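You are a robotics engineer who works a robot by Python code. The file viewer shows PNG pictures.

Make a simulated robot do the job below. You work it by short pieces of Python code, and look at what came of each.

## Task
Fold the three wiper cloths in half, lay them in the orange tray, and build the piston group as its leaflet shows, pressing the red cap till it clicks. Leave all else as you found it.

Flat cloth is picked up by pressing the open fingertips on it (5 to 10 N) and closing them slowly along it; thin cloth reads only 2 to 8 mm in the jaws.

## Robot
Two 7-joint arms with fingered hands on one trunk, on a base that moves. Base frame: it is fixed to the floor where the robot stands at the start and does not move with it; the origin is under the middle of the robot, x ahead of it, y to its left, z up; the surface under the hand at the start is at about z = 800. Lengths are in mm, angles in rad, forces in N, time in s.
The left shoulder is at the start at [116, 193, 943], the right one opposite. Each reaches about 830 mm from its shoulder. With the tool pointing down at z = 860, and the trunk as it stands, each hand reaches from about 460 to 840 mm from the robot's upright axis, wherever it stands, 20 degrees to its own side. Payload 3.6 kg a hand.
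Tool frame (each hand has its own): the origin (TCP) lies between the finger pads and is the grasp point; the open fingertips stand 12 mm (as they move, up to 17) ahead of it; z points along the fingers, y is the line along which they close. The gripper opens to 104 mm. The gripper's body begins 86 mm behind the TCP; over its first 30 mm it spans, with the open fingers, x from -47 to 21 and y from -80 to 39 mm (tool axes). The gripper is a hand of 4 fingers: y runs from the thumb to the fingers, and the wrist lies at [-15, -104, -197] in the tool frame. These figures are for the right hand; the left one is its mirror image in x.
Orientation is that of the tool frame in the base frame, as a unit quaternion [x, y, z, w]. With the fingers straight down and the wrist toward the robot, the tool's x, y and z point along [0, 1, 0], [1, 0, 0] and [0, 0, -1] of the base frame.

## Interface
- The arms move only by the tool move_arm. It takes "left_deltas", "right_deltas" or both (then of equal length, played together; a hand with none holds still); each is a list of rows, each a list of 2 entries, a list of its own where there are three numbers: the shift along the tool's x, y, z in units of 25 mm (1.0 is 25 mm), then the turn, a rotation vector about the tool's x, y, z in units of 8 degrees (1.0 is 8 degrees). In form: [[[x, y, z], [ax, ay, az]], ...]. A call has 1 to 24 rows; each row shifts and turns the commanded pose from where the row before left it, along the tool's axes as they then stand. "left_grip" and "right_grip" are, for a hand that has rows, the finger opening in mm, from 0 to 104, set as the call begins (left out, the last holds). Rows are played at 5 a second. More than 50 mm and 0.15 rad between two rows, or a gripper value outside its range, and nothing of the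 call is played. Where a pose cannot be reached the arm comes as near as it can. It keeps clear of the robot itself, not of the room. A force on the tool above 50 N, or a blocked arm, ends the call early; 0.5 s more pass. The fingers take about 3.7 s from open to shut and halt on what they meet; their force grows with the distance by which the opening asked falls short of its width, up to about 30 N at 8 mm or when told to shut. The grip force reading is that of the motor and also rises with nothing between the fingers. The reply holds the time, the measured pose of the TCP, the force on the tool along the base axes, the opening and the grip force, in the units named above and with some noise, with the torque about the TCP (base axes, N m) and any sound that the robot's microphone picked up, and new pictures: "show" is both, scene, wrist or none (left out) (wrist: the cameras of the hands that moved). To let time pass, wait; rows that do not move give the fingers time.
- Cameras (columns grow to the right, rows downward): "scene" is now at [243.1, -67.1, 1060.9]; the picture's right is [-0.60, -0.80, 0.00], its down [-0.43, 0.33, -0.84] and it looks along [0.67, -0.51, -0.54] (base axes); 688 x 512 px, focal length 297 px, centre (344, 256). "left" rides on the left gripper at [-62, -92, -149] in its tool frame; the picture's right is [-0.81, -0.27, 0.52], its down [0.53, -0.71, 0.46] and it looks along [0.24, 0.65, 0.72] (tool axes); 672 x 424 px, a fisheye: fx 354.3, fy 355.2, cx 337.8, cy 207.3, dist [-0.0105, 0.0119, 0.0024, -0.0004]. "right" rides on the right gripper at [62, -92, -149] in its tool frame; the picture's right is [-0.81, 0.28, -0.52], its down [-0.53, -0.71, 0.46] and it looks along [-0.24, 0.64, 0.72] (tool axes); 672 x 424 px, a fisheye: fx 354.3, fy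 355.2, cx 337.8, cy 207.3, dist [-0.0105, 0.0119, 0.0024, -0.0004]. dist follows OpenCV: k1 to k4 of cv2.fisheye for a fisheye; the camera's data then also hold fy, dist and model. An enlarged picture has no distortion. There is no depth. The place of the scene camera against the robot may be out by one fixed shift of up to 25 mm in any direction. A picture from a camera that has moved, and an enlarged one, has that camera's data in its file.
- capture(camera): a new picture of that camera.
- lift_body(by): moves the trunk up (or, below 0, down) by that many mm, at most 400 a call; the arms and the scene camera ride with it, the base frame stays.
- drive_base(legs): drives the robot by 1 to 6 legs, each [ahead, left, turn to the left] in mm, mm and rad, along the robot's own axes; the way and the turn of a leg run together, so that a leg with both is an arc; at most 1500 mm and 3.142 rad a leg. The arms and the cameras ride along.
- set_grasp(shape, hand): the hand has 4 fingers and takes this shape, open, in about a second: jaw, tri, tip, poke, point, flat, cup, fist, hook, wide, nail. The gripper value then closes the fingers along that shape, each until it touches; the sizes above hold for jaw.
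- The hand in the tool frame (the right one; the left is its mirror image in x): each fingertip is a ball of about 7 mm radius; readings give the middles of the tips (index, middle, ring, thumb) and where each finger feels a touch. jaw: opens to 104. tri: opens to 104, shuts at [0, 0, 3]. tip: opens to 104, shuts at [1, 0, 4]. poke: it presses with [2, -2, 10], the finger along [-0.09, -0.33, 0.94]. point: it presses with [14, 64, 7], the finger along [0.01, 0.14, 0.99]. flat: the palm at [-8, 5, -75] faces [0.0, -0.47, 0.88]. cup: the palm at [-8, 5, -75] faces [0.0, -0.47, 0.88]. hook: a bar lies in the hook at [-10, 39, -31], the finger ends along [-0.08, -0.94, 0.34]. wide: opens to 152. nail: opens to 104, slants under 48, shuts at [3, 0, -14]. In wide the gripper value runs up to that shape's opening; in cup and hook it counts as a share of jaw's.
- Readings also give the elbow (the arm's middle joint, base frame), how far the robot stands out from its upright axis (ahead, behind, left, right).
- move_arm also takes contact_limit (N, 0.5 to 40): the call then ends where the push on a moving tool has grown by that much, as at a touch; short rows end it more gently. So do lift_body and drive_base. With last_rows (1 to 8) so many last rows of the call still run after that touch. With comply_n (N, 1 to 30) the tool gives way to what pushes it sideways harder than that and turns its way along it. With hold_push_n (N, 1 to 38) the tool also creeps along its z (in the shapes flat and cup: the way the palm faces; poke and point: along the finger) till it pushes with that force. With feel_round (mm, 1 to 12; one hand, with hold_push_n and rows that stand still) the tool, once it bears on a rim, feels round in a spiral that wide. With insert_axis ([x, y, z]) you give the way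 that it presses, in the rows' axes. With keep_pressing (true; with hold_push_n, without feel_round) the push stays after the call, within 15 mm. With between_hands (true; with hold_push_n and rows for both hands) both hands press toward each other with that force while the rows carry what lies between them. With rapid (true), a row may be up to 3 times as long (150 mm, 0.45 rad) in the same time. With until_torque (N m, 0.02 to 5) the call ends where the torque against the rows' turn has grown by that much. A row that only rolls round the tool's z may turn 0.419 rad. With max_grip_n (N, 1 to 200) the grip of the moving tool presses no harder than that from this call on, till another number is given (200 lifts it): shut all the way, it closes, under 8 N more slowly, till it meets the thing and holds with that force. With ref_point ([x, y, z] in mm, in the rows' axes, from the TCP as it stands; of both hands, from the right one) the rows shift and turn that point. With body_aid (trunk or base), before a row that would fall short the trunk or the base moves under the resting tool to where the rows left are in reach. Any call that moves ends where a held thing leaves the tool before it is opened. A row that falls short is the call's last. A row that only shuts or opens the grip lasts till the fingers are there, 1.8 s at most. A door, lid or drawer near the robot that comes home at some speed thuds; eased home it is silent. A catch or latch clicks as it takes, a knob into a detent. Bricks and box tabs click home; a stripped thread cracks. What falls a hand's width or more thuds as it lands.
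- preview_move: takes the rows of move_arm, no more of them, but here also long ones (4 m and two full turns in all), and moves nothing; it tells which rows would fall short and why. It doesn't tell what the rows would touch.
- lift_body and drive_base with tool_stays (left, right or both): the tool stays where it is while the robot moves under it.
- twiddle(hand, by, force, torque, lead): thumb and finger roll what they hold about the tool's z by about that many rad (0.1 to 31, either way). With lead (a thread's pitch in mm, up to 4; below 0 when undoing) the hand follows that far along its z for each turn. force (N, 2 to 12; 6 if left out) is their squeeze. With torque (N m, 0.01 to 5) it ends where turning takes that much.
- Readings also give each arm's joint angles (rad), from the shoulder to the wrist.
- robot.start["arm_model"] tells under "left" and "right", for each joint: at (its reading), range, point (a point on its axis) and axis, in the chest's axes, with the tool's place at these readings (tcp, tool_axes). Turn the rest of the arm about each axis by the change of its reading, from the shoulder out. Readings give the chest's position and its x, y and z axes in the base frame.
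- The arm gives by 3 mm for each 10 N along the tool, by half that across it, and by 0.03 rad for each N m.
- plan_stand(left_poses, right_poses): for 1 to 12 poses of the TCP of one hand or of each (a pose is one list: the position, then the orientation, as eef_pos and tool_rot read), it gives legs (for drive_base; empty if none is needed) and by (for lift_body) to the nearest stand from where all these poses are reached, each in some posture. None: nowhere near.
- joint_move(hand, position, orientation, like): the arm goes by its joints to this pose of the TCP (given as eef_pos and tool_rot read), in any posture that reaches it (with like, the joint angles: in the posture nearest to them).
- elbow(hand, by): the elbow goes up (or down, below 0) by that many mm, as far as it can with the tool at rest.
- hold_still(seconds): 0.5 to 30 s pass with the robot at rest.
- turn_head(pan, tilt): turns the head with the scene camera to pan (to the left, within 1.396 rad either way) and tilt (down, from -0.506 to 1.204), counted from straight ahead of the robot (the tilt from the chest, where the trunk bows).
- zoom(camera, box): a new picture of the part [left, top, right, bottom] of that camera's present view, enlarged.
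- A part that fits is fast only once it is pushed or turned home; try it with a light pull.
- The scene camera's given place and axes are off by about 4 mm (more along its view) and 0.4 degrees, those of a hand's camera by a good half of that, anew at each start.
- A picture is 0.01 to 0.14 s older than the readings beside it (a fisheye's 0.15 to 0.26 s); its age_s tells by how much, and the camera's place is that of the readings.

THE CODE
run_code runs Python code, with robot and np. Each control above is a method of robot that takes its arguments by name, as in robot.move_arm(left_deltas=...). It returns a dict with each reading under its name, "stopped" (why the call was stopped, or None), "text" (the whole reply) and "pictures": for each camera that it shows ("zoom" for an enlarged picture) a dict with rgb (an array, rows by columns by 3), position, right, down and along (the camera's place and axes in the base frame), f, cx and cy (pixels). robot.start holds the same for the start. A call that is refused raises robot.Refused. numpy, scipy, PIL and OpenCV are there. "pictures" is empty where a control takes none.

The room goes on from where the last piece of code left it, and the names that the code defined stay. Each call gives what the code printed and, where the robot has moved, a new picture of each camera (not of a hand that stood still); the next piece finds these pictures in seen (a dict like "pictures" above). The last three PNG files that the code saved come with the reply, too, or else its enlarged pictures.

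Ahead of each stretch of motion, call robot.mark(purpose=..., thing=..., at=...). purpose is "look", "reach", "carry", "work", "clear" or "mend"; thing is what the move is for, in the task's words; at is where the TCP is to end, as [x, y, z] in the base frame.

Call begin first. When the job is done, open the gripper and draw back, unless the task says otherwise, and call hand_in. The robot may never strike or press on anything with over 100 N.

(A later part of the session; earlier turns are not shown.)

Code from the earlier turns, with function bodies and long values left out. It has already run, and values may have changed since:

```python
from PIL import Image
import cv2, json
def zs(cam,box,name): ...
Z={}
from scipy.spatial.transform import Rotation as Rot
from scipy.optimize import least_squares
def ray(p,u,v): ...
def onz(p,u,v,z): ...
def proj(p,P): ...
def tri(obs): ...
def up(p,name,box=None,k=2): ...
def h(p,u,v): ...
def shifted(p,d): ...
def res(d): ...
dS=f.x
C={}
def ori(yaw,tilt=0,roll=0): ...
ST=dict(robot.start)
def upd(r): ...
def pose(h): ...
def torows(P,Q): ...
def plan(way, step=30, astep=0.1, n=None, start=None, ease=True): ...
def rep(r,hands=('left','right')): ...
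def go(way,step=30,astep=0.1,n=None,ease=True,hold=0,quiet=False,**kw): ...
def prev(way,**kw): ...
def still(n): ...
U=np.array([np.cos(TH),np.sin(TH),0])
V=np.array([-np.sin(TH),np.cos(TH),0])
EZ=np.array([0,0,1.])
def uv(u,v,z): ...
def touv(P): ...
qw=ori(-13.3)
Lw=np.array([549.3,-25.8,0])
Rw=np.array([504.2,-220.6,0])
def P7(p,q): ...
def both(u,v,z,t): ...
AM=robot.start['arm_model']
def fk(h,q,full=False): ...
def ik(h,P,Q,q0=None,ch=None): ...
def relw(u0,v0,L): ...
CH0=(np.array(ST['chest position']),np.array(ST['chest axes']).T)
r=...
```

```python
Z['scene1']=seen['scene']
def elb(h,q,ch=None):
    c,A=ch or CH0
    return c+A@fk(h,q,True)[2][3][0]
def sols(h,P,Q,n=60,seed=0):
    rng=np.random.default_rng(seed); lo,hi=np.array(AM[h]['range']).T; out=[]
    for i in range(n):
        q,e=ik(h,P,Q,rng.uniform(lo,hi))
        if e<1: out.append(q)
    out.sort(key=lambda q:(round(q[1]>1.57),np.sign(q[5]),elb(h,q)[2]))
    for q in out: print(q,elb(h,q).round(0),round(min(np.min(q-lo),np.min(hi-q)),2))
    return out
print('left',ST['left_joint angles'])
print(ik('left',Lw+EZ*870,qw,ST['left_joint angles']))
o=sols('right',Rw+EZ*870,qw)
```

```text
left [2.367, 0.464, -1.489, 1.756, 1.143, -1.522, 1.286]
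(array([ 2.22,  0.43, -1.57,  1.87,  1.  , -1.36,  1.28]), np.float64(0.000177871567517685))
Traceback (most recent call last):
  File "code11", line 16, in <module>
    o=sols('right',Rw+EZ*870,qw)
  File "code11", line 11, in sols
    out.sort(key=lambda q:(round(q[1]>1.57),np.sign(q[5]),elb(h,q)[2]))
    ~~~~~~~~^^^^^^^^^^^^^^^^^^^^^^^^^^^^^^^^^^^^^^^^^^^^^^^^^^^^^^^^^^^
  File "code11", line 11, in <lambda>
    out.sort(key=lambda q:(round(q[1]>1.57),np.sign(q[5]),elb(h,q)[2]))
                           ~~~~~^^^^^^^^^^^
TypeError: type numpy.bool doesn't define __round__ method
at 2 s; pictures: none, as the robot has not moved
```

```python
def sols(h,P,Q,n=60,seed=0):
    rng=np.random.default_rng(seed); lo,hi=np.array(AM[h]['range']).T; out=[]
    for i in range(n):
        q,e=ik(h,P,Q,rng.uniform(lo,hi))
        if e<1: out.append(q)
    out.sort(key=lambda q:(int(q[1]>1.57),np.sign(q[5]),elb(h,q)[2]))
    for q in out: print(q,elb(h,q).round(0),round(min(np.min(q-lo),np.min(hi-q)),2))
    return out
print('now',ST['right_joint angles'])
o=sols('right',Rw+EZ*870,qw)
```

```text
now [0.923, 1.815, -0.028, 2.108, 1.588, -1.136, 0.572]
[ 1.29  0.69 -0.39  2.26  0.59 -2.    0.88] [ 265. -384.  877.] 0.01
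[ 1.29  0.69 -0.39  2.26  0.59 -2.    0.88] [ 265. -384.  877.] 0.01
[ 1.29  0.69 -0.39  2.26  0.59 -2.    0.88] [ 265. -384.  877.] 0.01
[ 1.29  0.69 -0.39  2.26  0.59 -2.    0.88] [ 265. -384.  877.] 0.01
[ 1.45  0.89 -0.63  2.26  0.75 -1.85  1.08] [ 260. -425.  930.] 0.16
[ 1.78  1.06 -1.05  2.26  0.89 -1.65  1.26] [ 255. -453.  998.] 0.26
[ 1.93  1.1  -1.23  2.26  0.92 -1.58  1.32] [ 254. -458. 1021.] 0.26
[ 1.96  1.1  -1.26  2.26  0.93 -1.57  1.32] [ 254. -458. 1025.] 0.26
[ 2.28  1.12 -1.63  2.26  0.98 -1.45  1.41] [ 252. -460. 1067.] 0.26
[ 2.28  1.12 -1.63  2.26  0.98 -1.45  1.41] [ 252. -460. 1067.] 0.26
[ 2.52  1.1  -1.91  2.26  1.02 -1.35  1.48] [ 251. -458. 1099.] 0.26
[ 2.76  1.04 -2.19  2.26  1.05 -1.23  1.55] [ 249. -449. 1136.] 0.21
[ 1.29  0.7  -0.39  2.26 -2.55  1.99 -2.26] [ 265. -384.  878.] 0.01
[ 1.57  0.98 -0.8   2.26 -2.32  1.76 -1.97] [ 258. -440.  961.] 0.25
[ 2.34  1.12 -1.7   2.26 -2.15  1.42 -1.71] [ 252. -460. 1075.] 0.26
[ 2.4   1.11 -1.76  2.26 -2.14  1.4  -1.7 ] [ 251. -460. 1082.] 0.26
[ 2.83  1.01 -2.27  2.26 -2.08  1.19 -1.57] [ 249. -445. 1149.] 0.14
[ 2.86  0.99 -2.31  2.26 -2.07  1.16 -1.55] [ 249. -442. 1156.] 0.11
[-1.14  2.04  1.83  2.26  0.94 -1.56  1.34] [ 254. -459. 1031.] 0.01
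[-1.07  2.03  1.75  2.26  0.95 -1.53  1.36] [ 253. -460. 1040.] 0.08
[-0.24  2.17  0.77  2.26  1.07 -1.13  1.61] [ 249. -439. 1165.] 0.26
[-0.11  2.26  0.61  2.26  1.09 -1.02  1.67] [ 248. -422. 1196.] 0.26
[ 0.04  2.46  0.37  2.26  1.1  -0.81  1.81] [ 249. -380. 1248.] 0.1
[ 0.08  2.56  0.29  2.26  1.09 -0.71  1.88] [ 249. -358. 1267.] 0.01
[ 0.08  2.56  0.29  2.26  1.09 -0.71  1.88] [ 249. -358. 1267.] 0.01
[ 0.08  2.56  0.29  2.26  1.09 -0.71  1.88] [ 249. -358. 1267.] 0.01
[ 0.08  2.56  0.29  2.26  1.09 -0.71  1.88] [ 249. -358. 1267.] 0.01
[ 0.08  2.56  0.29  2.26  1.09 -0.71  1.88] [ 249. -358. 1267.] 0.01
[ 0.08  2.56  0.29  2.26  1.09 -0.71  1.88] [ 249. -358. 1267.] 0.01
[ 0.08  2.56  0.29  2.26  1.09 -0.71  1.88] [ 249. -358. 1267.] 0.01
[-0.45  2.08  1.04  2.26 -2.1   1.27 -1.62] [ 250. -452. 1125.] 0.26
[-0.19  2.2   0.72  2.26 -2.06  1.1  -1.51] [ 249. -434. 1175.] 0.26
[ 0.02  2.44  0.4   2.26 -2.04  0.83 -1.35] [ 249. -386. 1242.] 0.13
[ 0.08  2.56  0.3   2.26 -2.05  0.71 -1.26] [ 249. -358. 1267.] 0.01
at 2 s; pictures: none, as the robot has not moved
```

```python
robot.mark(purpose='reach',thing='white wiper cloth',at=[504,-221,850])
r=upd(robot.joint_move(hand='right',position=[float(x) for x in Rw+EZ*915],orientation=[float(x) for x in qw.as_quat()],like=[2.0,1.15,-1.25,2.25,1.0,-1.6,1.25])); rep(r,['right']); print(ST['right_joint angles'])
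r=go({'left':[(Lw+EZ*850,qw)],'right':[(Rw+EZ*850,qw)]},step=20,left_grip=50,right_grip=50)
print(r['text'])
```

```text
t 4.8 stopped: None
  right [503.8, -220.6, 914.6] F [0.1, 0.0, 0.2] w 103.8 gf 0.1
[2.047, 1.082, -1.213, 2.239, 1.035, -1.646, 1.29]
t 6.8 stopped: None
  left [549.0, -25.7, 850.8] F [0.1, -0.1, 0.3] w 49.3 gf 0.2
  right [504.2, -220.9, 850.6] F [0.1, 0.0, 0.3] w 49.0 gf 0.0
   > left joints allow a turn about the tool's z of: [2.618, -2.269]
   > right joints allow a turn about the tool's z of: [1.745, -4.014]
time_s: 6.8
left_eef_pos: [549.0, -25.7, 850.8]
left_tool_rot: [0.783, 0.622, 0.002, 0.0]
left_ft_force: [0.1, -0.1, 0.3]
left_torque: [0.02, 0.04, 0.0]
left_gripper_width: 49.3
left_grip_force: 0.2
left_shape: jaw
left_fingertips: [[-6.2, 32.4, 3.6], [10.9, 32.3, 4.4], [27.4, 32.3, 0.1], [0.3, -33.5, 2.5]]
left_joint angles: [2.183, 0.422, -1.602, 1.869, 0.942, -1.339, 1.3]
left_elbow: [386.0, 294.0, 1057.0]
right_eef_pos: [504.2, -220.9, 850.6]
right_tool_rot: [0.784, 0.62, 0.0, 0.0]
right_ft_force: [0.1, 0.0, 0.3]
right_torque: [0.0, 0.05, 0.0]
right_gripper_width: 49.0
right_grip_force: 0.0
right_shape: jaw
right_fingertips: [[5.8, 31.1, 4.2], [-10.8, 32.1, 3.6], [-26.7, 33.6, -0.7], [0.3, -32.4, 3.3]]
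right_joint angles: [1.899, 1.101, -1.279, 2.255, 0.867, -1.534, 1.339]
right_elbow: [251.0, -458.0, 1019.0]
left joints allow a turn about the tool's z of: [2.618, -2.269]
right joints allow a turn about the tool's z of: [1.745, -4.014]
trunk travel left (down, up): [-284.0, 252.0]
robot x, y, heading: [-1.8, 2.0, -0.001]
stands out: [620.0, 290.0, 350.0, 520.0]
chest position: [72.7, -0.0, 1068.3]
chest axes: [[0.8194, 0.0, -0.5732], [0.0, 1.0, 0.0], [0.5732, 0.0, 0.8194]]
head pan, tilt: [-0.649, 0.574]
at 7 s; pictures: scene, right, left
```

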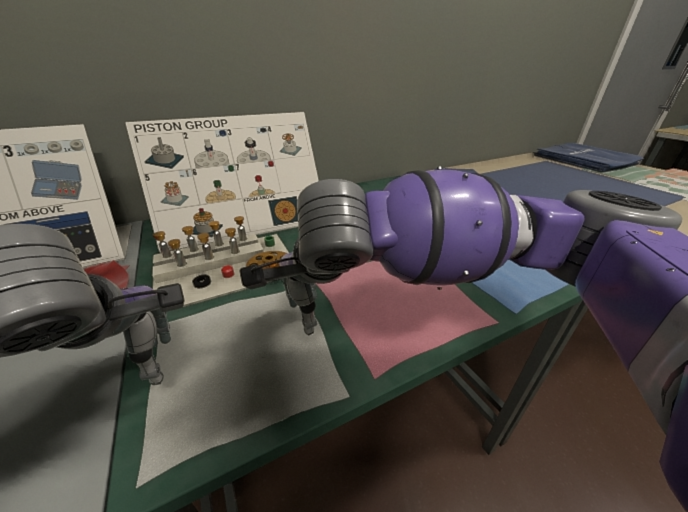

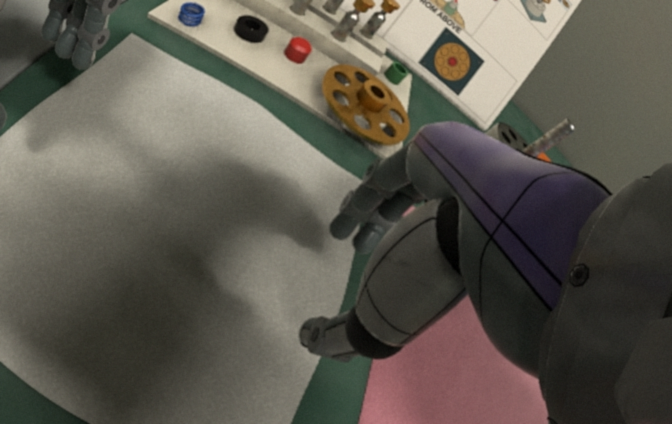

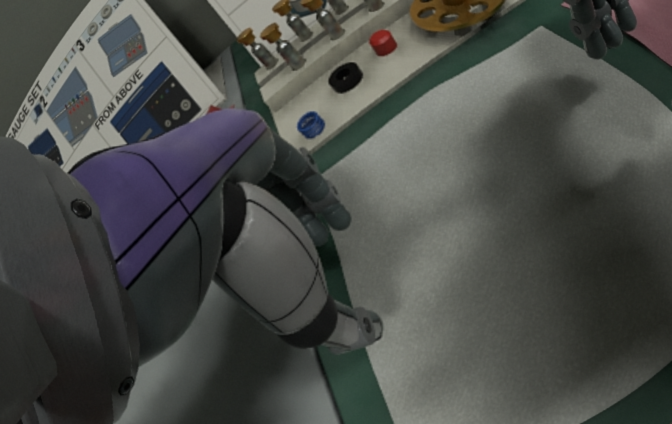

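```python
def top(p,z,u0,u1,v0,v1,k=2.0):
    # picture: up = +u, left = +v
    uu=np.arange(u1,u0,-1/k); vv=np.arange(v1,v0,-1/k)
    G=uu[:,None,None]*U+vv[None,:,None]*V+EZ*z
    m=proj(p,G).astype(np.float32)
    im=cv2.remap(np.ascontiguousarray(p['rgb']),m[...,0],m[...,1],cv2.INTER_CUBIC)
    return im
def topm(p,z,u0,u1,v0,v1,k=2.0,marks=(),grid=50):
    im=top(p,z,u0,u1,v0,v1,k).copy()
    if grid:
        for u in range(int(np.ceil(u0/grid))*grid,int(u1)+1,grid):
            y=int((u1-u)*k); cv2.line(im,(0,y),(8,y),(255,255,0),1); cv2.putText(im,str(u),(10,y+4),0,.35,(255,255,0),1)
        for v in range(int(np.ceil(v0/grid))*grid,int(v1)+1,grid):
            x=int((v1-v)*k); cv2.line(im,(x,0),(x,8),(255,255,0),1); cv2.putText(im,str(v),(x-12,20),0,.35,(255,255,0),1)
    for P in marks:
        a=touv(np.array(P,float)); cv2.drawMarker(im,(int(round((v1-a[1])*k)),int(round((u1-a[0])*k))),(255,0,0),cv2.MARKER_CROSS,9,1)
    return im
def save(name,*ims):
    H=max(i.shape[0] for i in ims)
    Image.fromarray(np.hstack([np.pad(i,((0,H-i.shape[0]),(0,2),(0,0))) for i in ims])).save(name)
mk=[C['w'+x] for x in ['NL','FL','FR','NR']]+[Lw,Rw]
save('a.png',*[topm(p,804,380,700,-190,140,1.6,mk) for p in (seen['left'],seen['right'],shifted(Z['scene1'],dS))])
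```

```text
at 7 s; pictures: a.png
```

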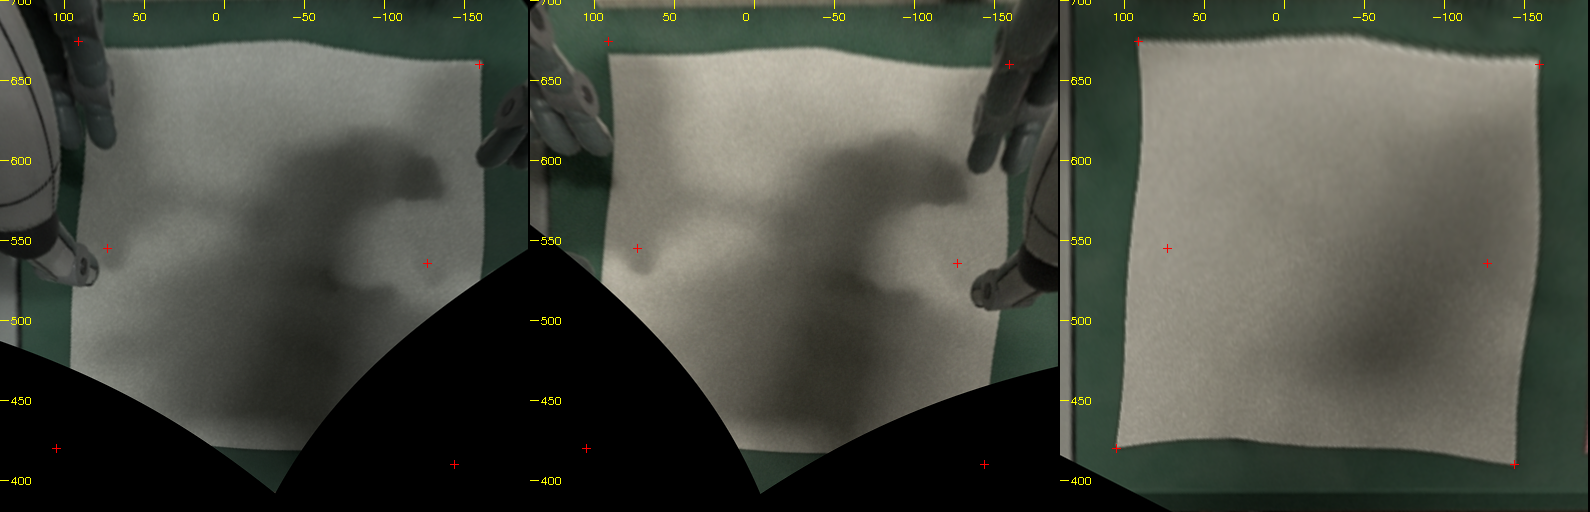

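```python
robot.mark(purpose='reach',thing='white wiper cloth',at=[504,-221,814])
r=go({'left':[(Lw+EZ*822,qw)],'right':[(Rw+EZ*822,qw)]},step=12,quiet=True)
r=upd(robot.move_arm(left_deltas=still(5),right_deltas=still(5),hold_push_n=7)); print(r['text'])
```

```text
time_s: 9.4
left_eef_pos: [550.1, -26.0, 812.6]
left_tool_rot: [0.786, 0.618, 0.0, 0.003]
left_ft_force: [0.5, 0.2, 5.9]
left_mean force: [0.0, -0.07, 1.74]
left_torque: [0.04, -0.07, 0.01]
left_gripper_width: 49.9
left_grip_force: 0.0
left_shape: jaw
left_fingertips: [[-6.2, 32.4, 3.6], [10.9, 32.3, 4.4], [27.4, 32.3, 0.1], [0.3, -33.5, 2.5]]
left_joint angles: [2.103, 0.422, -1.635, 1.852, 0.852, -1.288, 1.314]
left_elbow: [384.0, 294.0, 1032.0]
right_eef_pos: [505.1, -220.7, 812.1]
right_tool_rot: [0.784, 0.62, 0.002, 0.001]
right_ft_force: [-0.3, -0.7, 9.4]
right_mean force: [0.15, -0.24, 1.66]
right_torque: [0.0, 0.12, -0.01]
right_gripper_width: 49.3
right_grip_force: 0.1
right_shape: jaw
right_fingertips: [[5.8, 31.1, 4.2], [-10.8, 32.1, 3.6], [-26.7, 33.6, -0.7], [0.3, -32.4, 3.3]]
right_joint angles: [1.805, 1.098, -1.316, 2.238, 0.752, -1.466, 1.368]
right_elbow: [247.0, -457.0, 1002.0]
left joints allow a turn about the tool's z of: [2.618, -2.269]
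right joints allow a turn about the tool's z of: [1.745, -4.014]
trunk travel left (down, up): [-284.0, 252.0]
robot x, y, heading: [-1.8, 2.0, -0.001]
stands out: [620.0, 290.0, 350.0, 520.0]
chest position: [71.7, 0.2, 1068.5]
chest axes: [[0.8201, -0.0001, -0.5723], [0.0, 1.0, -0.0002], [0.5723, 0.0002, 0.8201]]
head pan, tilt: [-0.649, 0.574]
at 9 s; pictures: scene, right, left
```

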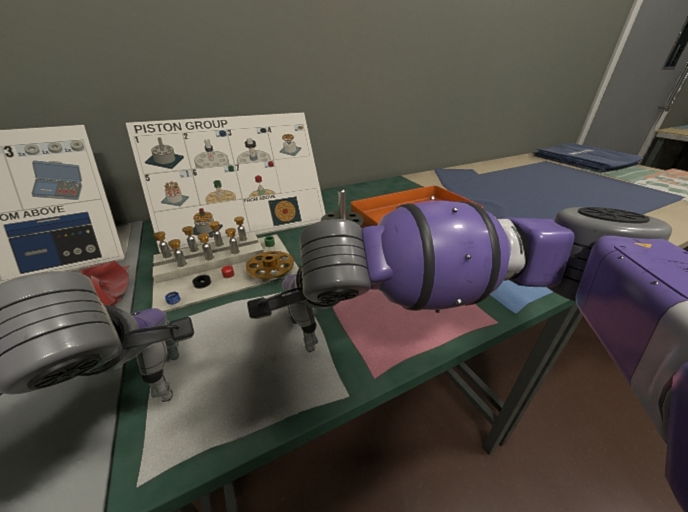

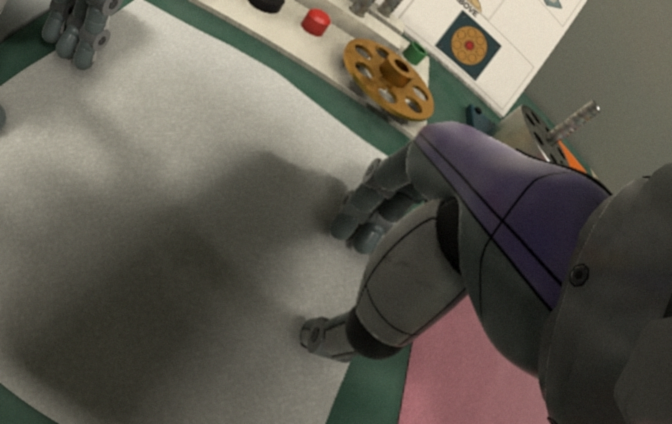

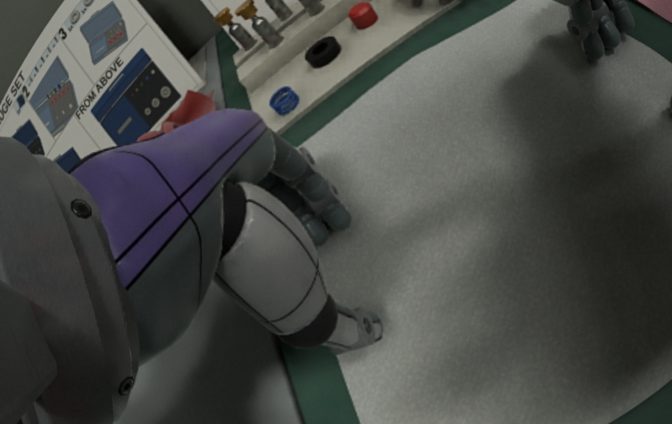

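```python
robot.mark(purpose='work',thing='white wiper cloth',at=[504,-221,813])
r=upd(robot.move_arm(left_deltas=still(11),right_deltas=still(11),left_grip=0,right_grip=0,hold_push_n=7)); print(r['text'])
```

```text
time_s: 11.7
left_eef_pos: [549.2, -26.4, 811.8]
left_tool_rot: [0.786, 0.618, -0.002, 0.002]
left_ft_force: [-0.2, -1.9, 6.1]
left_torque: [0.03, -0.07, -0.02]
left_gripper_width: 8.4
left_grip_force: 0.1
left_shape: jaw
left_fingertips: [[-5.5, 6.9, 3.4], [11.2, 13.9, 2.6], [27.3, 9.5, -0.2], [0.0, -9.3, 2.0]]
left_joint angles: [2.103, 0.424, -1.632, 1.854, 0.853, -1.288, 1.312]
left_elbow: [384.0, 294.0, 1032.0]
right_eef_pos: [504.4, -219.4, 812.3]
right_tool_rot: [0.784, 0.62, 0.0, 0.0]
right_ft_force: [0.3, 0.1, 0.4]
right_torque: [-0.01, 0.04, -0.01]
right_gripper_width: 12.8
right_grip_force: 30.3
right_shape: jaw
right_fingertips: [[5.4, 11.7, 2.2], [-10.5, 8.5, 1.6], [-26.3, 10.6, 0.5], [0.3, 1.3, -3.2]]
right_joint angles: [1.806, 1.093, -1.314, 2.239, 0.759, -1.475, 1.368]
right_elbow: [248.0, -457.0, 1002.0]
left joints allow a turn about the tool's z of: [2.618, -2.269]
right joints allow a turn about the tool's z of: [1.745, -4.014]
trunk travel left (down, up): [-285.0, 251.0]
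robot x, y, heading: [-1.8, 2.0, -0.001]
stands out: [610.0, 290.0, 350.0, 520.0]
chest position: [72.3, 0.1, 1068.3]
chest axes: [[0.8197, -0.0001, -0.5729], [0.0001, 1.0, -0.0001], [0.5729, 0.0001, 0.8197]]
head pan, tilt: [-0.649, 0.574]
stopped in row 1 (left hand): the held thing left the tool; the commanded pose is now the measured one
at 12 s; pictures: scene, right, left
```

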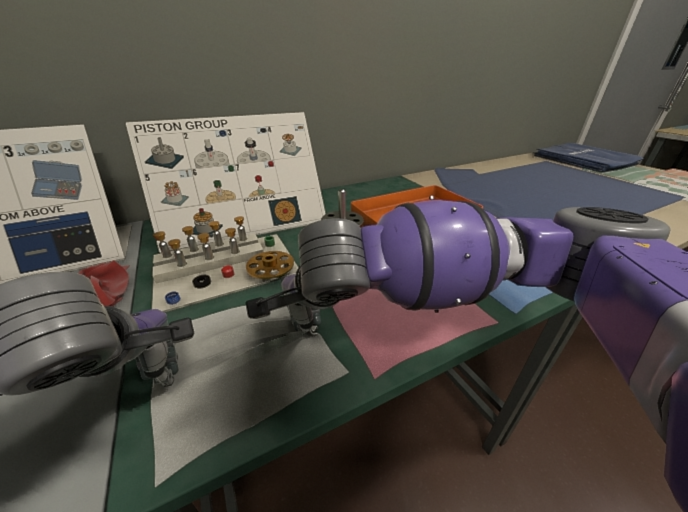

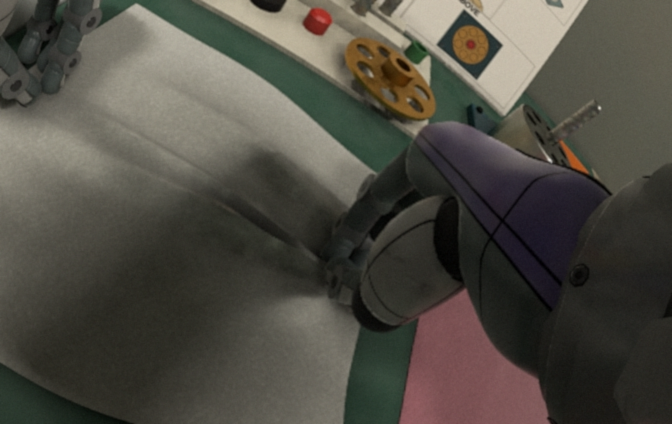

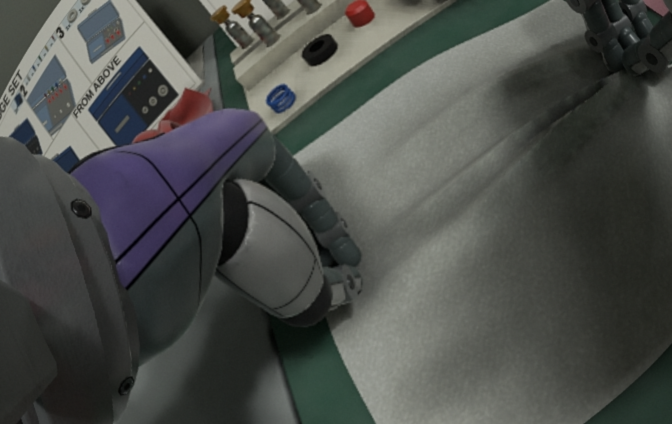

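```python
save('a.png',*[topm(p,804,380,700,-190,140,1.6,mk) for p in (seen['left'],seen['right'],shifted(seen['scene'],dS))])
a=robot.zoom(camera='right',box=[0,20,170,140])['pictures']['zoom']
b=robot.zoom(camera='left',box=[510,0,672,120])['pictures']['zoom']
save('b.png',a['rgb'],b['rgb'])
a=robot.zoom(camera='left',box=[270,200,430,340])['pictures']['zoom']
b=robot.zoom(camera='right',box=[240,200,400,340])['pictures']['zoom']
save('c.png',a['rgb'],b['rgb'])
```

```text
at 12 s; pictures: a.png, b.png, c.png
```

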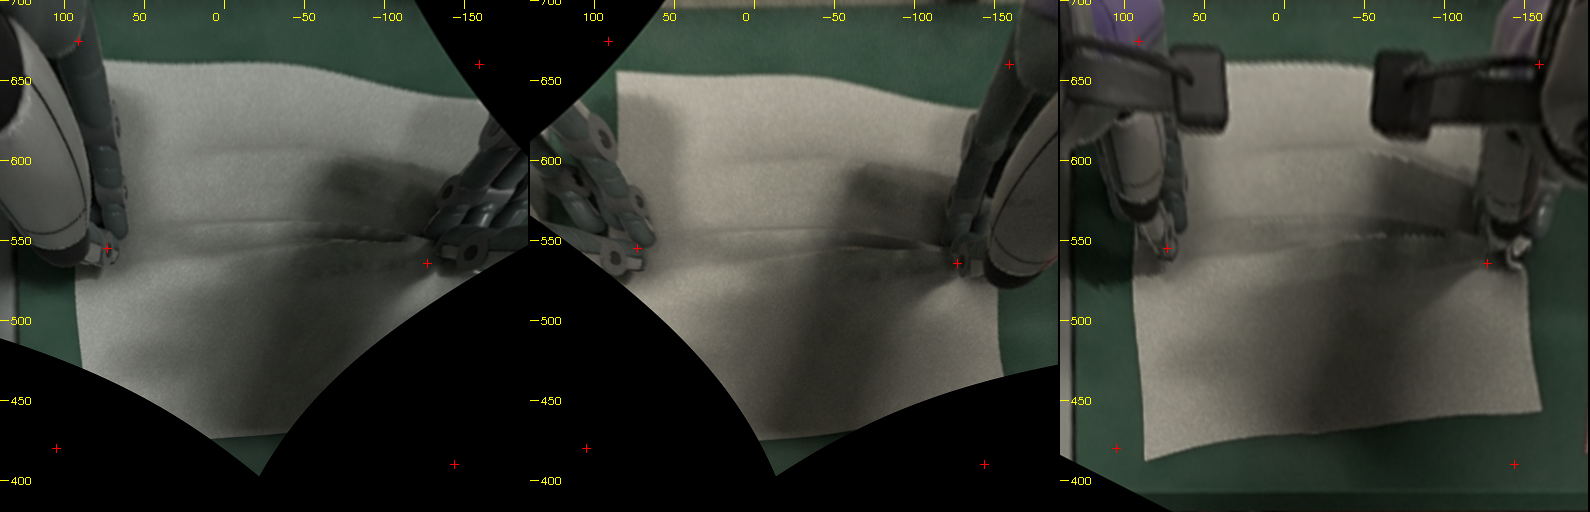

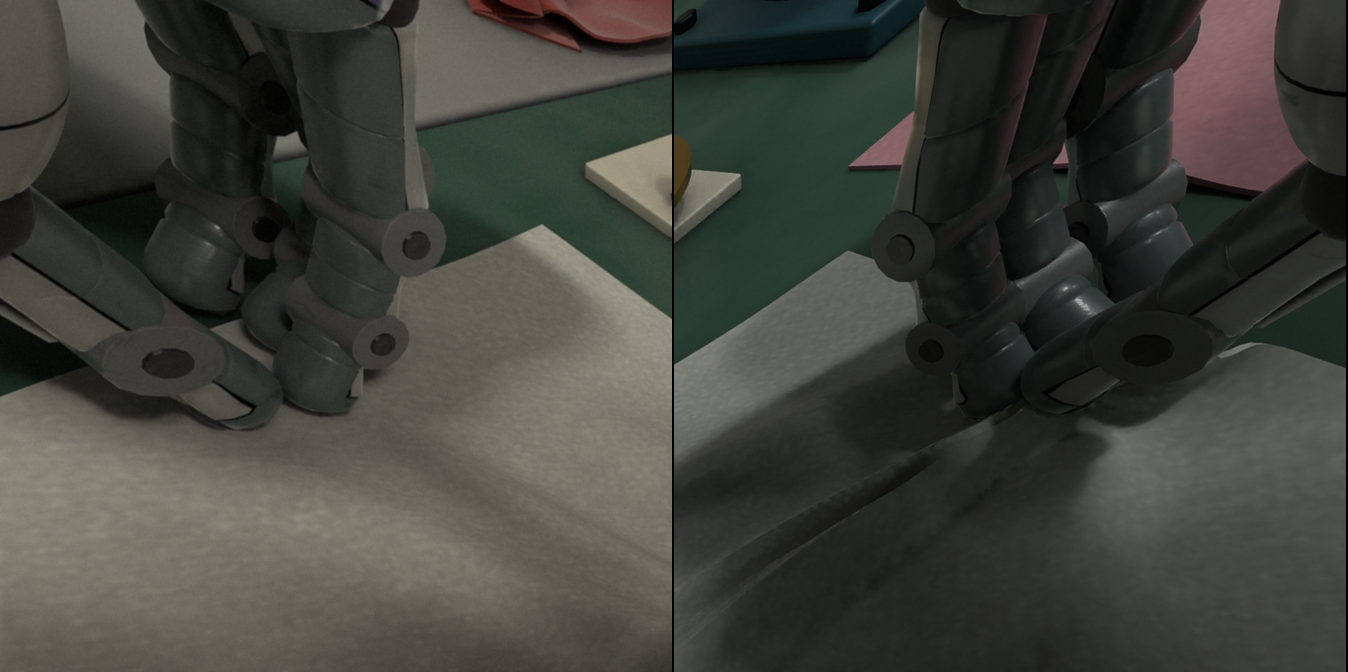

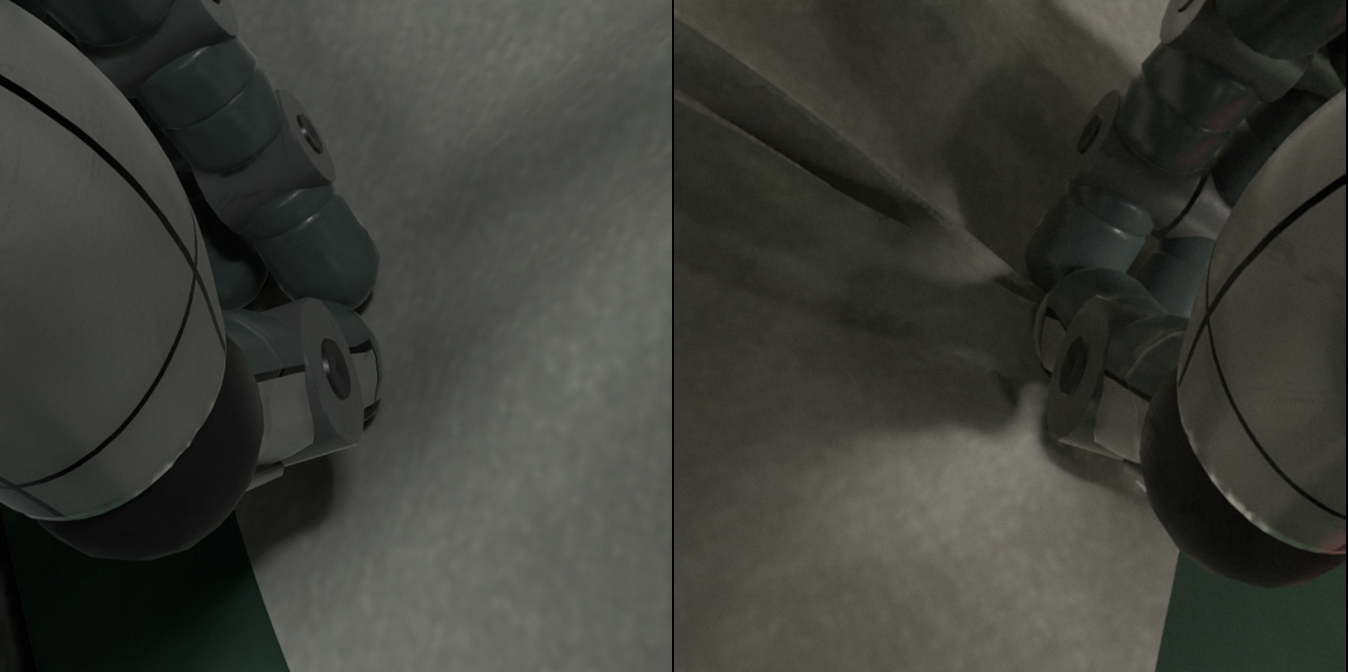

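```python
robot.mark(purpose='mend',thing='white wiper cloth',at=[float(x) for x in uv(536,67,813)])
p,q=pose('left'); qL=ori(-12,2)
r=go({'left':[(p+EZ*10,q)]},n=2,quiet=True)
r=go({'left':[(uv(536,67,822),qL)]},n=3,left_grip=58,hold=5,quiet=True)
r=upd(robot.move_arm(left_deltas=still(8),hold_push_n=8)); print(r['text'])
```

```text
time_s: 16.3
left_eef_pos: [540.3, -30.6, 812.8]
left_tool_rot: [0.777, 0.63, 0.009, 0.011]
left_ft_force: [0.0, -0.2, 10.0]
left_mean force: [-0.03, -0.22, 5.2]
left_torque: [0.13, 0.36, 0.03]
left_gripper_width: 57.7
left_grip_force: 0.0
left_shape: jaw
left_fingertips: [[-6.1, 35.9, 4.7], [11.0, 36.5, 4.1], [27.4, 35.8, 0.6], [0.4, -36.7, 3.1]]
left_joint angles: [2.091, 0.412, -1.63, 1.899, 0.801, -1.344, 1.384]
left_elbow: [385.0, 291.0, 1028.0]
right_eef_pos: [504.4, -219.0, 813.2]
right_tool_rot: [0.784, 0.621, 0.001, 0.0]
right_ft_force: [0.3, 1.1, 2.5]
right_mean force: [0.07, 1.17, 2.63]
right_torque: [0.03, -0.06, 0.02]
right_gripper_width: 0.0
right_grip_force: 29.9
right_shape: jaw
right_fingertips: [[7.8, 11.6, 4.8], [-9.9, -4.4, -0.5], [-26.6, 0.7, -0.6], [4.1, 8.0, -3.3]]
right_joint angles: [1.806, 1.094, -1.312, 2.241, 0.759, -1.475, 1.37]
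right_elbow: [248.0, -457.0, 1002.0]
left joints allow a turn about the tool's z of: [3.142, -2.269]
trunk travel left (down, up): [-285.0, 251.0]
robot x, y, heading: [-1.8, 2.0, -0.001]
stands out: [610.0, 290.0, 350.0, 520.0]
chest position: [72.1, 0.2, 1068.4]
chest axes: [[0.8198, -0.0001, -0.5726], [0.0, 1.0, -0.0002], [0.5726, 0.0002, 0.8198]]
head pan, tilt: [-0.649, 0.574]
at 16 s; pictures: scene, right, left
```

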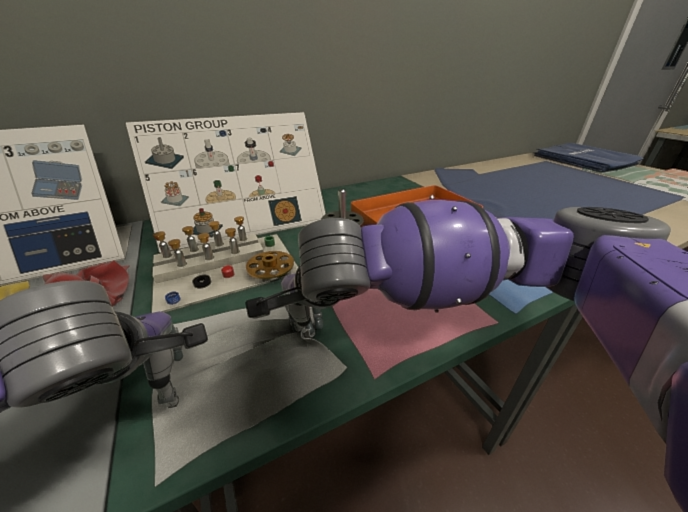

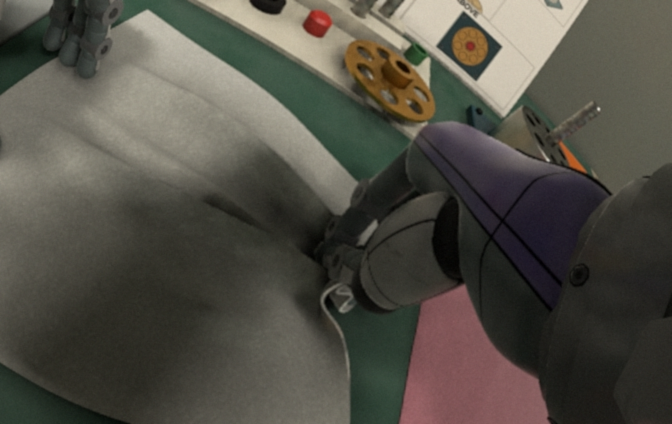

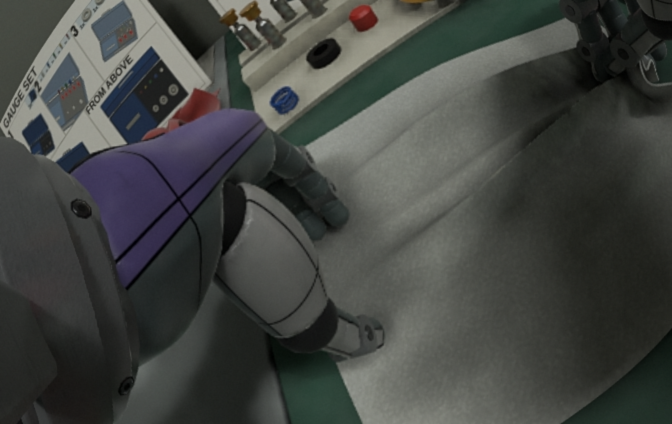

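```python
save('a.png',*[topm(p,804,380,700,-190,140,1.6,mk) for p in (seen['left'],seen['right'],shifted(seen['scene'],dS))])
a=robot.zoom(camera='scene',box=[250,280,365,385])['pictures']['zoom']
b=robot.zoom(camera='left',box=[510,0,672,140])['pictures']['zoom']
save('b.png',a['rgb'],b['rgb'])
b=robot.zoom(camera='right',box=[260,200,420,340])['pictures']['zoom']
save('c.png',b['rgb'])
```

```text
at 16 s; pictures: a.png, b.png, c.png
```

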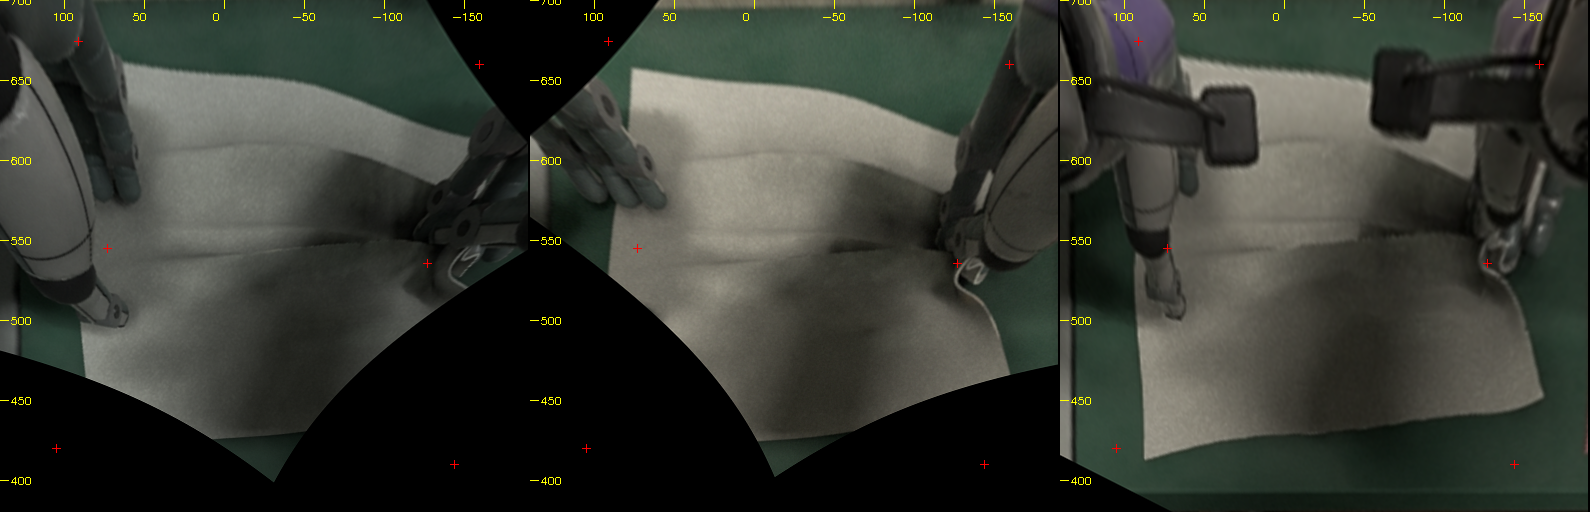

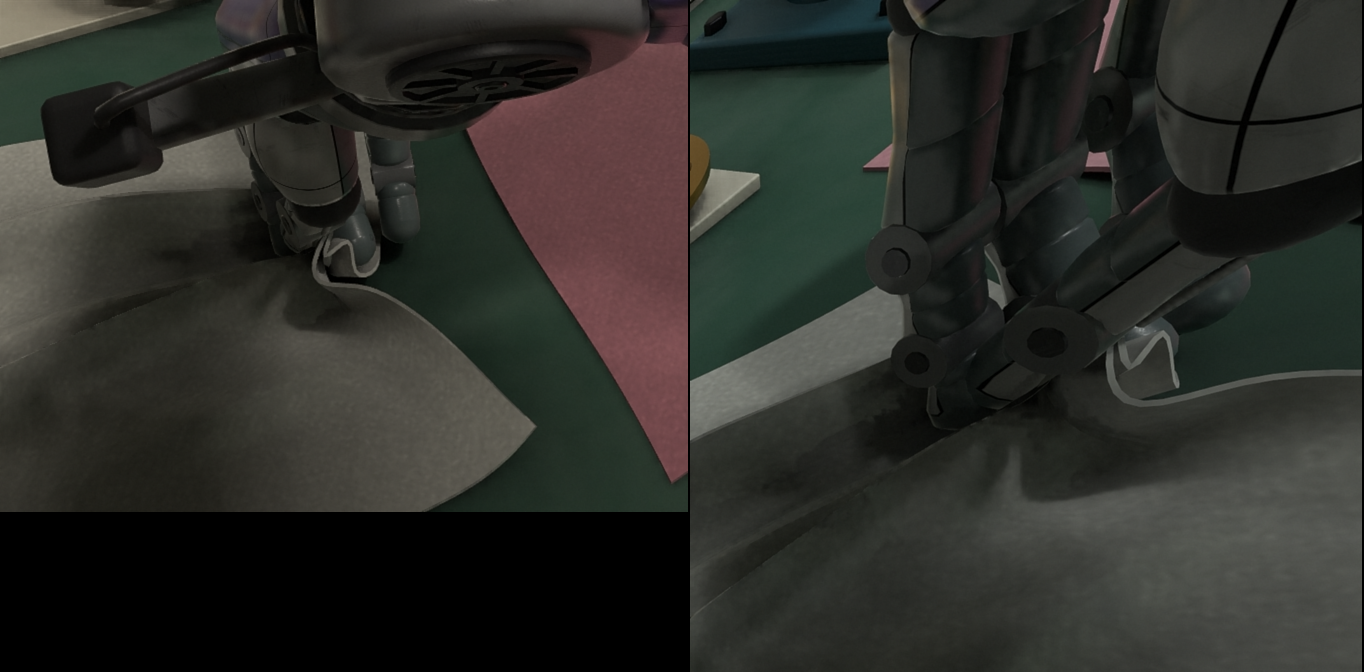

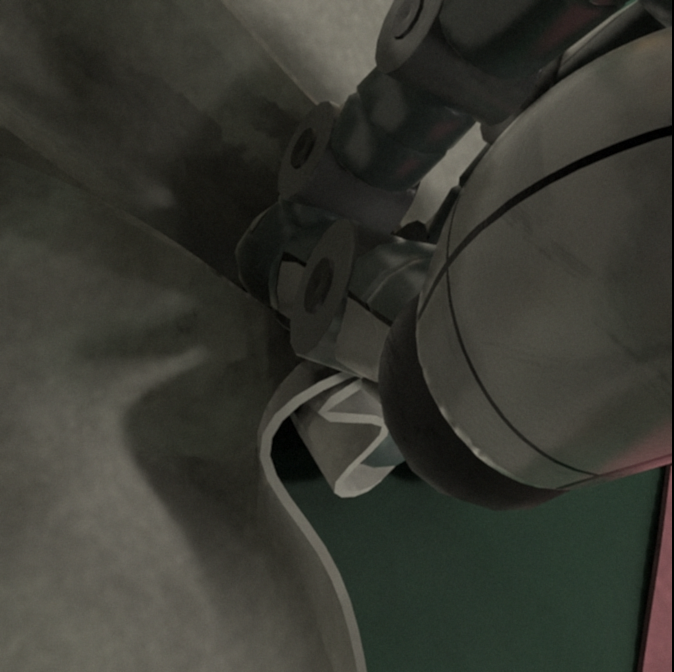

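```python
p,q=pose('left')
def turnrow(q,axis_base,deg): 
    w=q.inv().apply(axis_base)*deg/8
    return [[0,0,0],[float(x) for x in w]]
def cop(h):
    F=np.array(ST[h+'_ft_force']);T=np.array(ST[h+'_torque']); 
    d=np.array([-T[1],T[0],0])/max(F[2],.5)*1000
    return pose(h)[1].inv().apply(d)[:2].round(0),F[2]
r=upd(robot.move_arm(left_deltas=[turnrow(q,V,1.3)]+still(3),hold_push_n=8)); rep(r,['left']); print(cop('left'),ST['left_torque'],ST['left_tool_rot'])
```

```text
t 17.6 stopped: None
  left [540.6, -30.2, 812.1] F [0.1, -0.4, 5.6] w 57.7 gf 0.0
   > left_mean force: [0.04, -0.5, 6.65]
   > right_mean force: [0.16, 1.22, 2.68]
   > left joints allow a turn about the tool's z of: [2.793, -2.269]
(array([ 11., -28.]), np.float64(5.6)) [0.09, 0.14, -0.01] [0.777, 0.629, 0.002, 0.006]
at 18 s; pictures: scene
```

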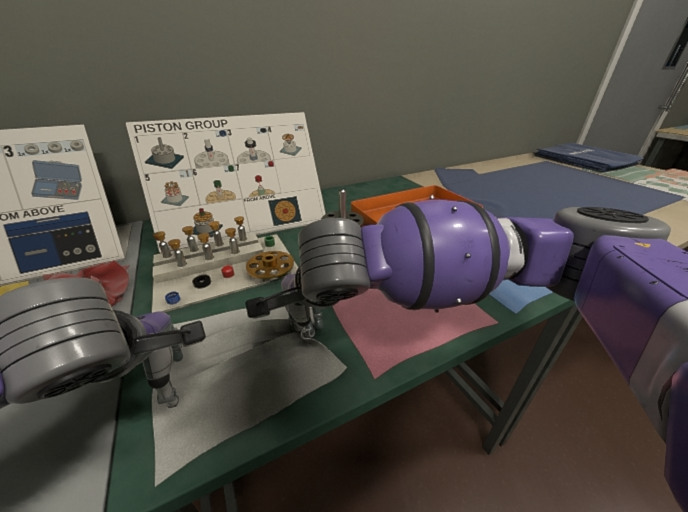

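```python
p,q=pose('left')
r=upd(robot.move_arm(left_deltas=[turnrow(q,V,0.45)]+still(2),hold_push_n=9)); print(cop('left'),ST['left_torque'])
r=upd(robot.move_arm(left_deltas=still(4),left_grip=30,hold_push_n=9,max_grip_n=12,show='both')); rep(r,['left']); print(cop('left'),ST['left_torque'],ST['left_fingertips'])
a=robot.zoom(camera='right',box=[0,20,200,180])['pictures']['zoom']
b=robot.zoom(camera='left',box=[270,180,470,360])['pictures']['zoom']
save('b.png',a['rgb'],b['rgb'])
```

```text
(array([ 5., -3.]), np.float64(10.1)) [0.06, 0.02, 0.03]
t 20.2 stopped: None
  left [543.3, -31.0, 811.4] F [4.8, -1.0, 8.0] w 25.5 gf 2.7
   > left_mean force: [2.01, -0.99, 7.03]
   > right_mean force: [0.26, 1.46, 2.76]
   > left joints allow a turn about the tool's z of: [2.793, -2.443]
(array([11., 35.]), np.float64(8.0)) [0.03, -0.29, -0.05] [[-5.8, 11.5, 2.8], [11.2, 24.7, 2.3], [25.8, 15.3, -0.7], [-0.1, -11.8, 0.9]]
at 20 s; pictures: scene, left, b.png
```

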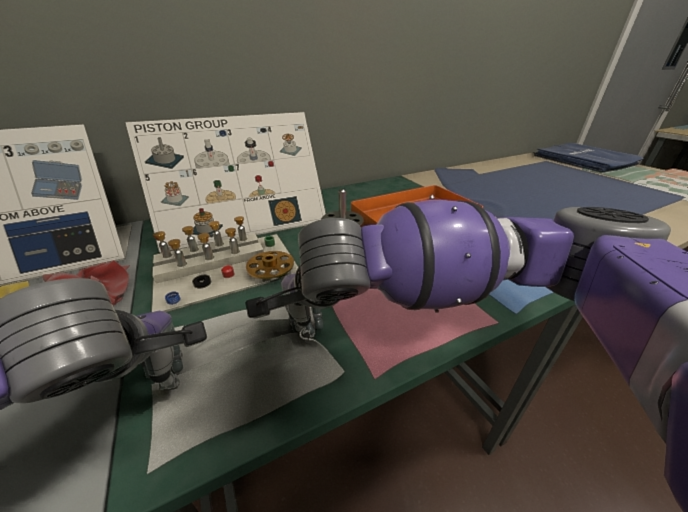

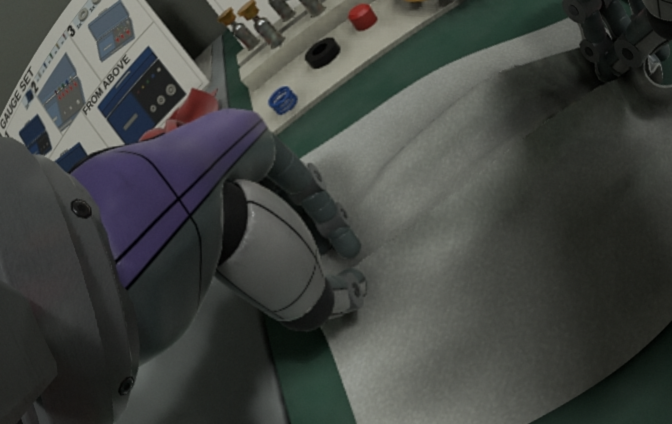

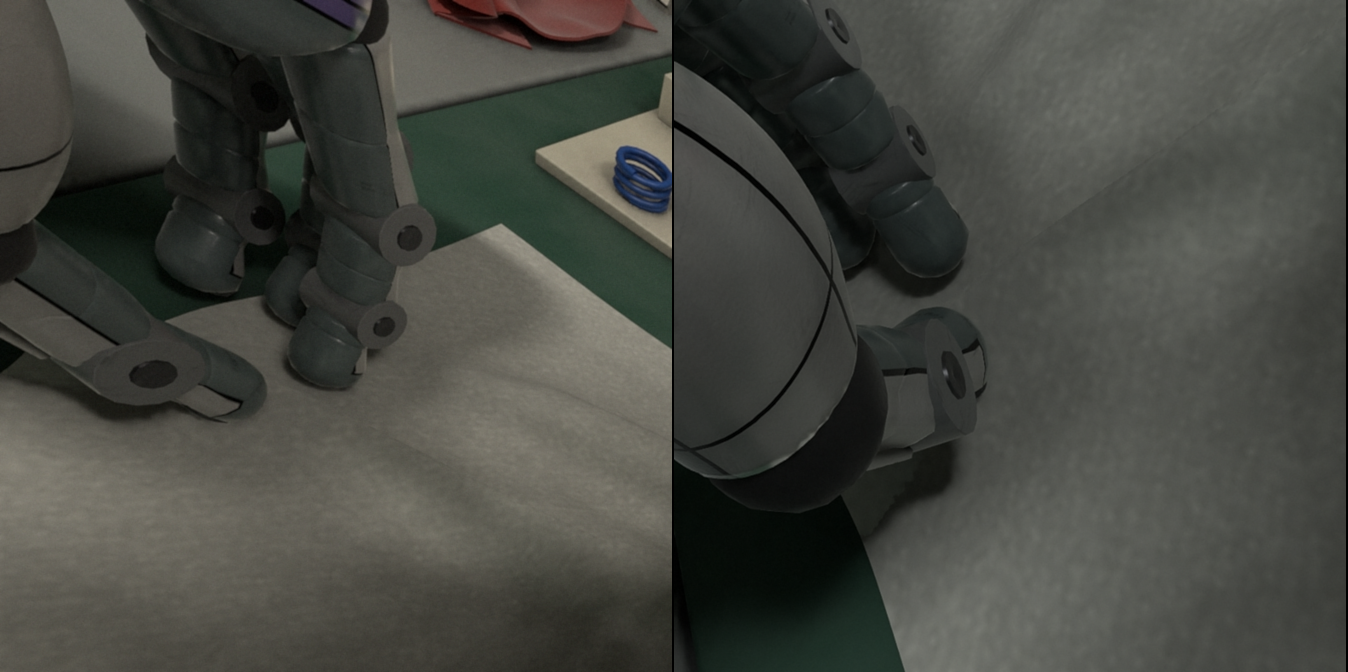

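```python
cr=robot.capture(camera='right')['pictures']['right']
save('a.png',*[topm(p,804,380,700,-190,140,1.6,mk) for p in (seen['left'],cr,shifted(seen['scene'],dS))])
a=robot.zoom(camera='scene',box=[110,320,225,425])['pictures']['zoom']
save('b.png',a['rgb'])
```

```text
at 20 s; pictures: a.png, b.png
```

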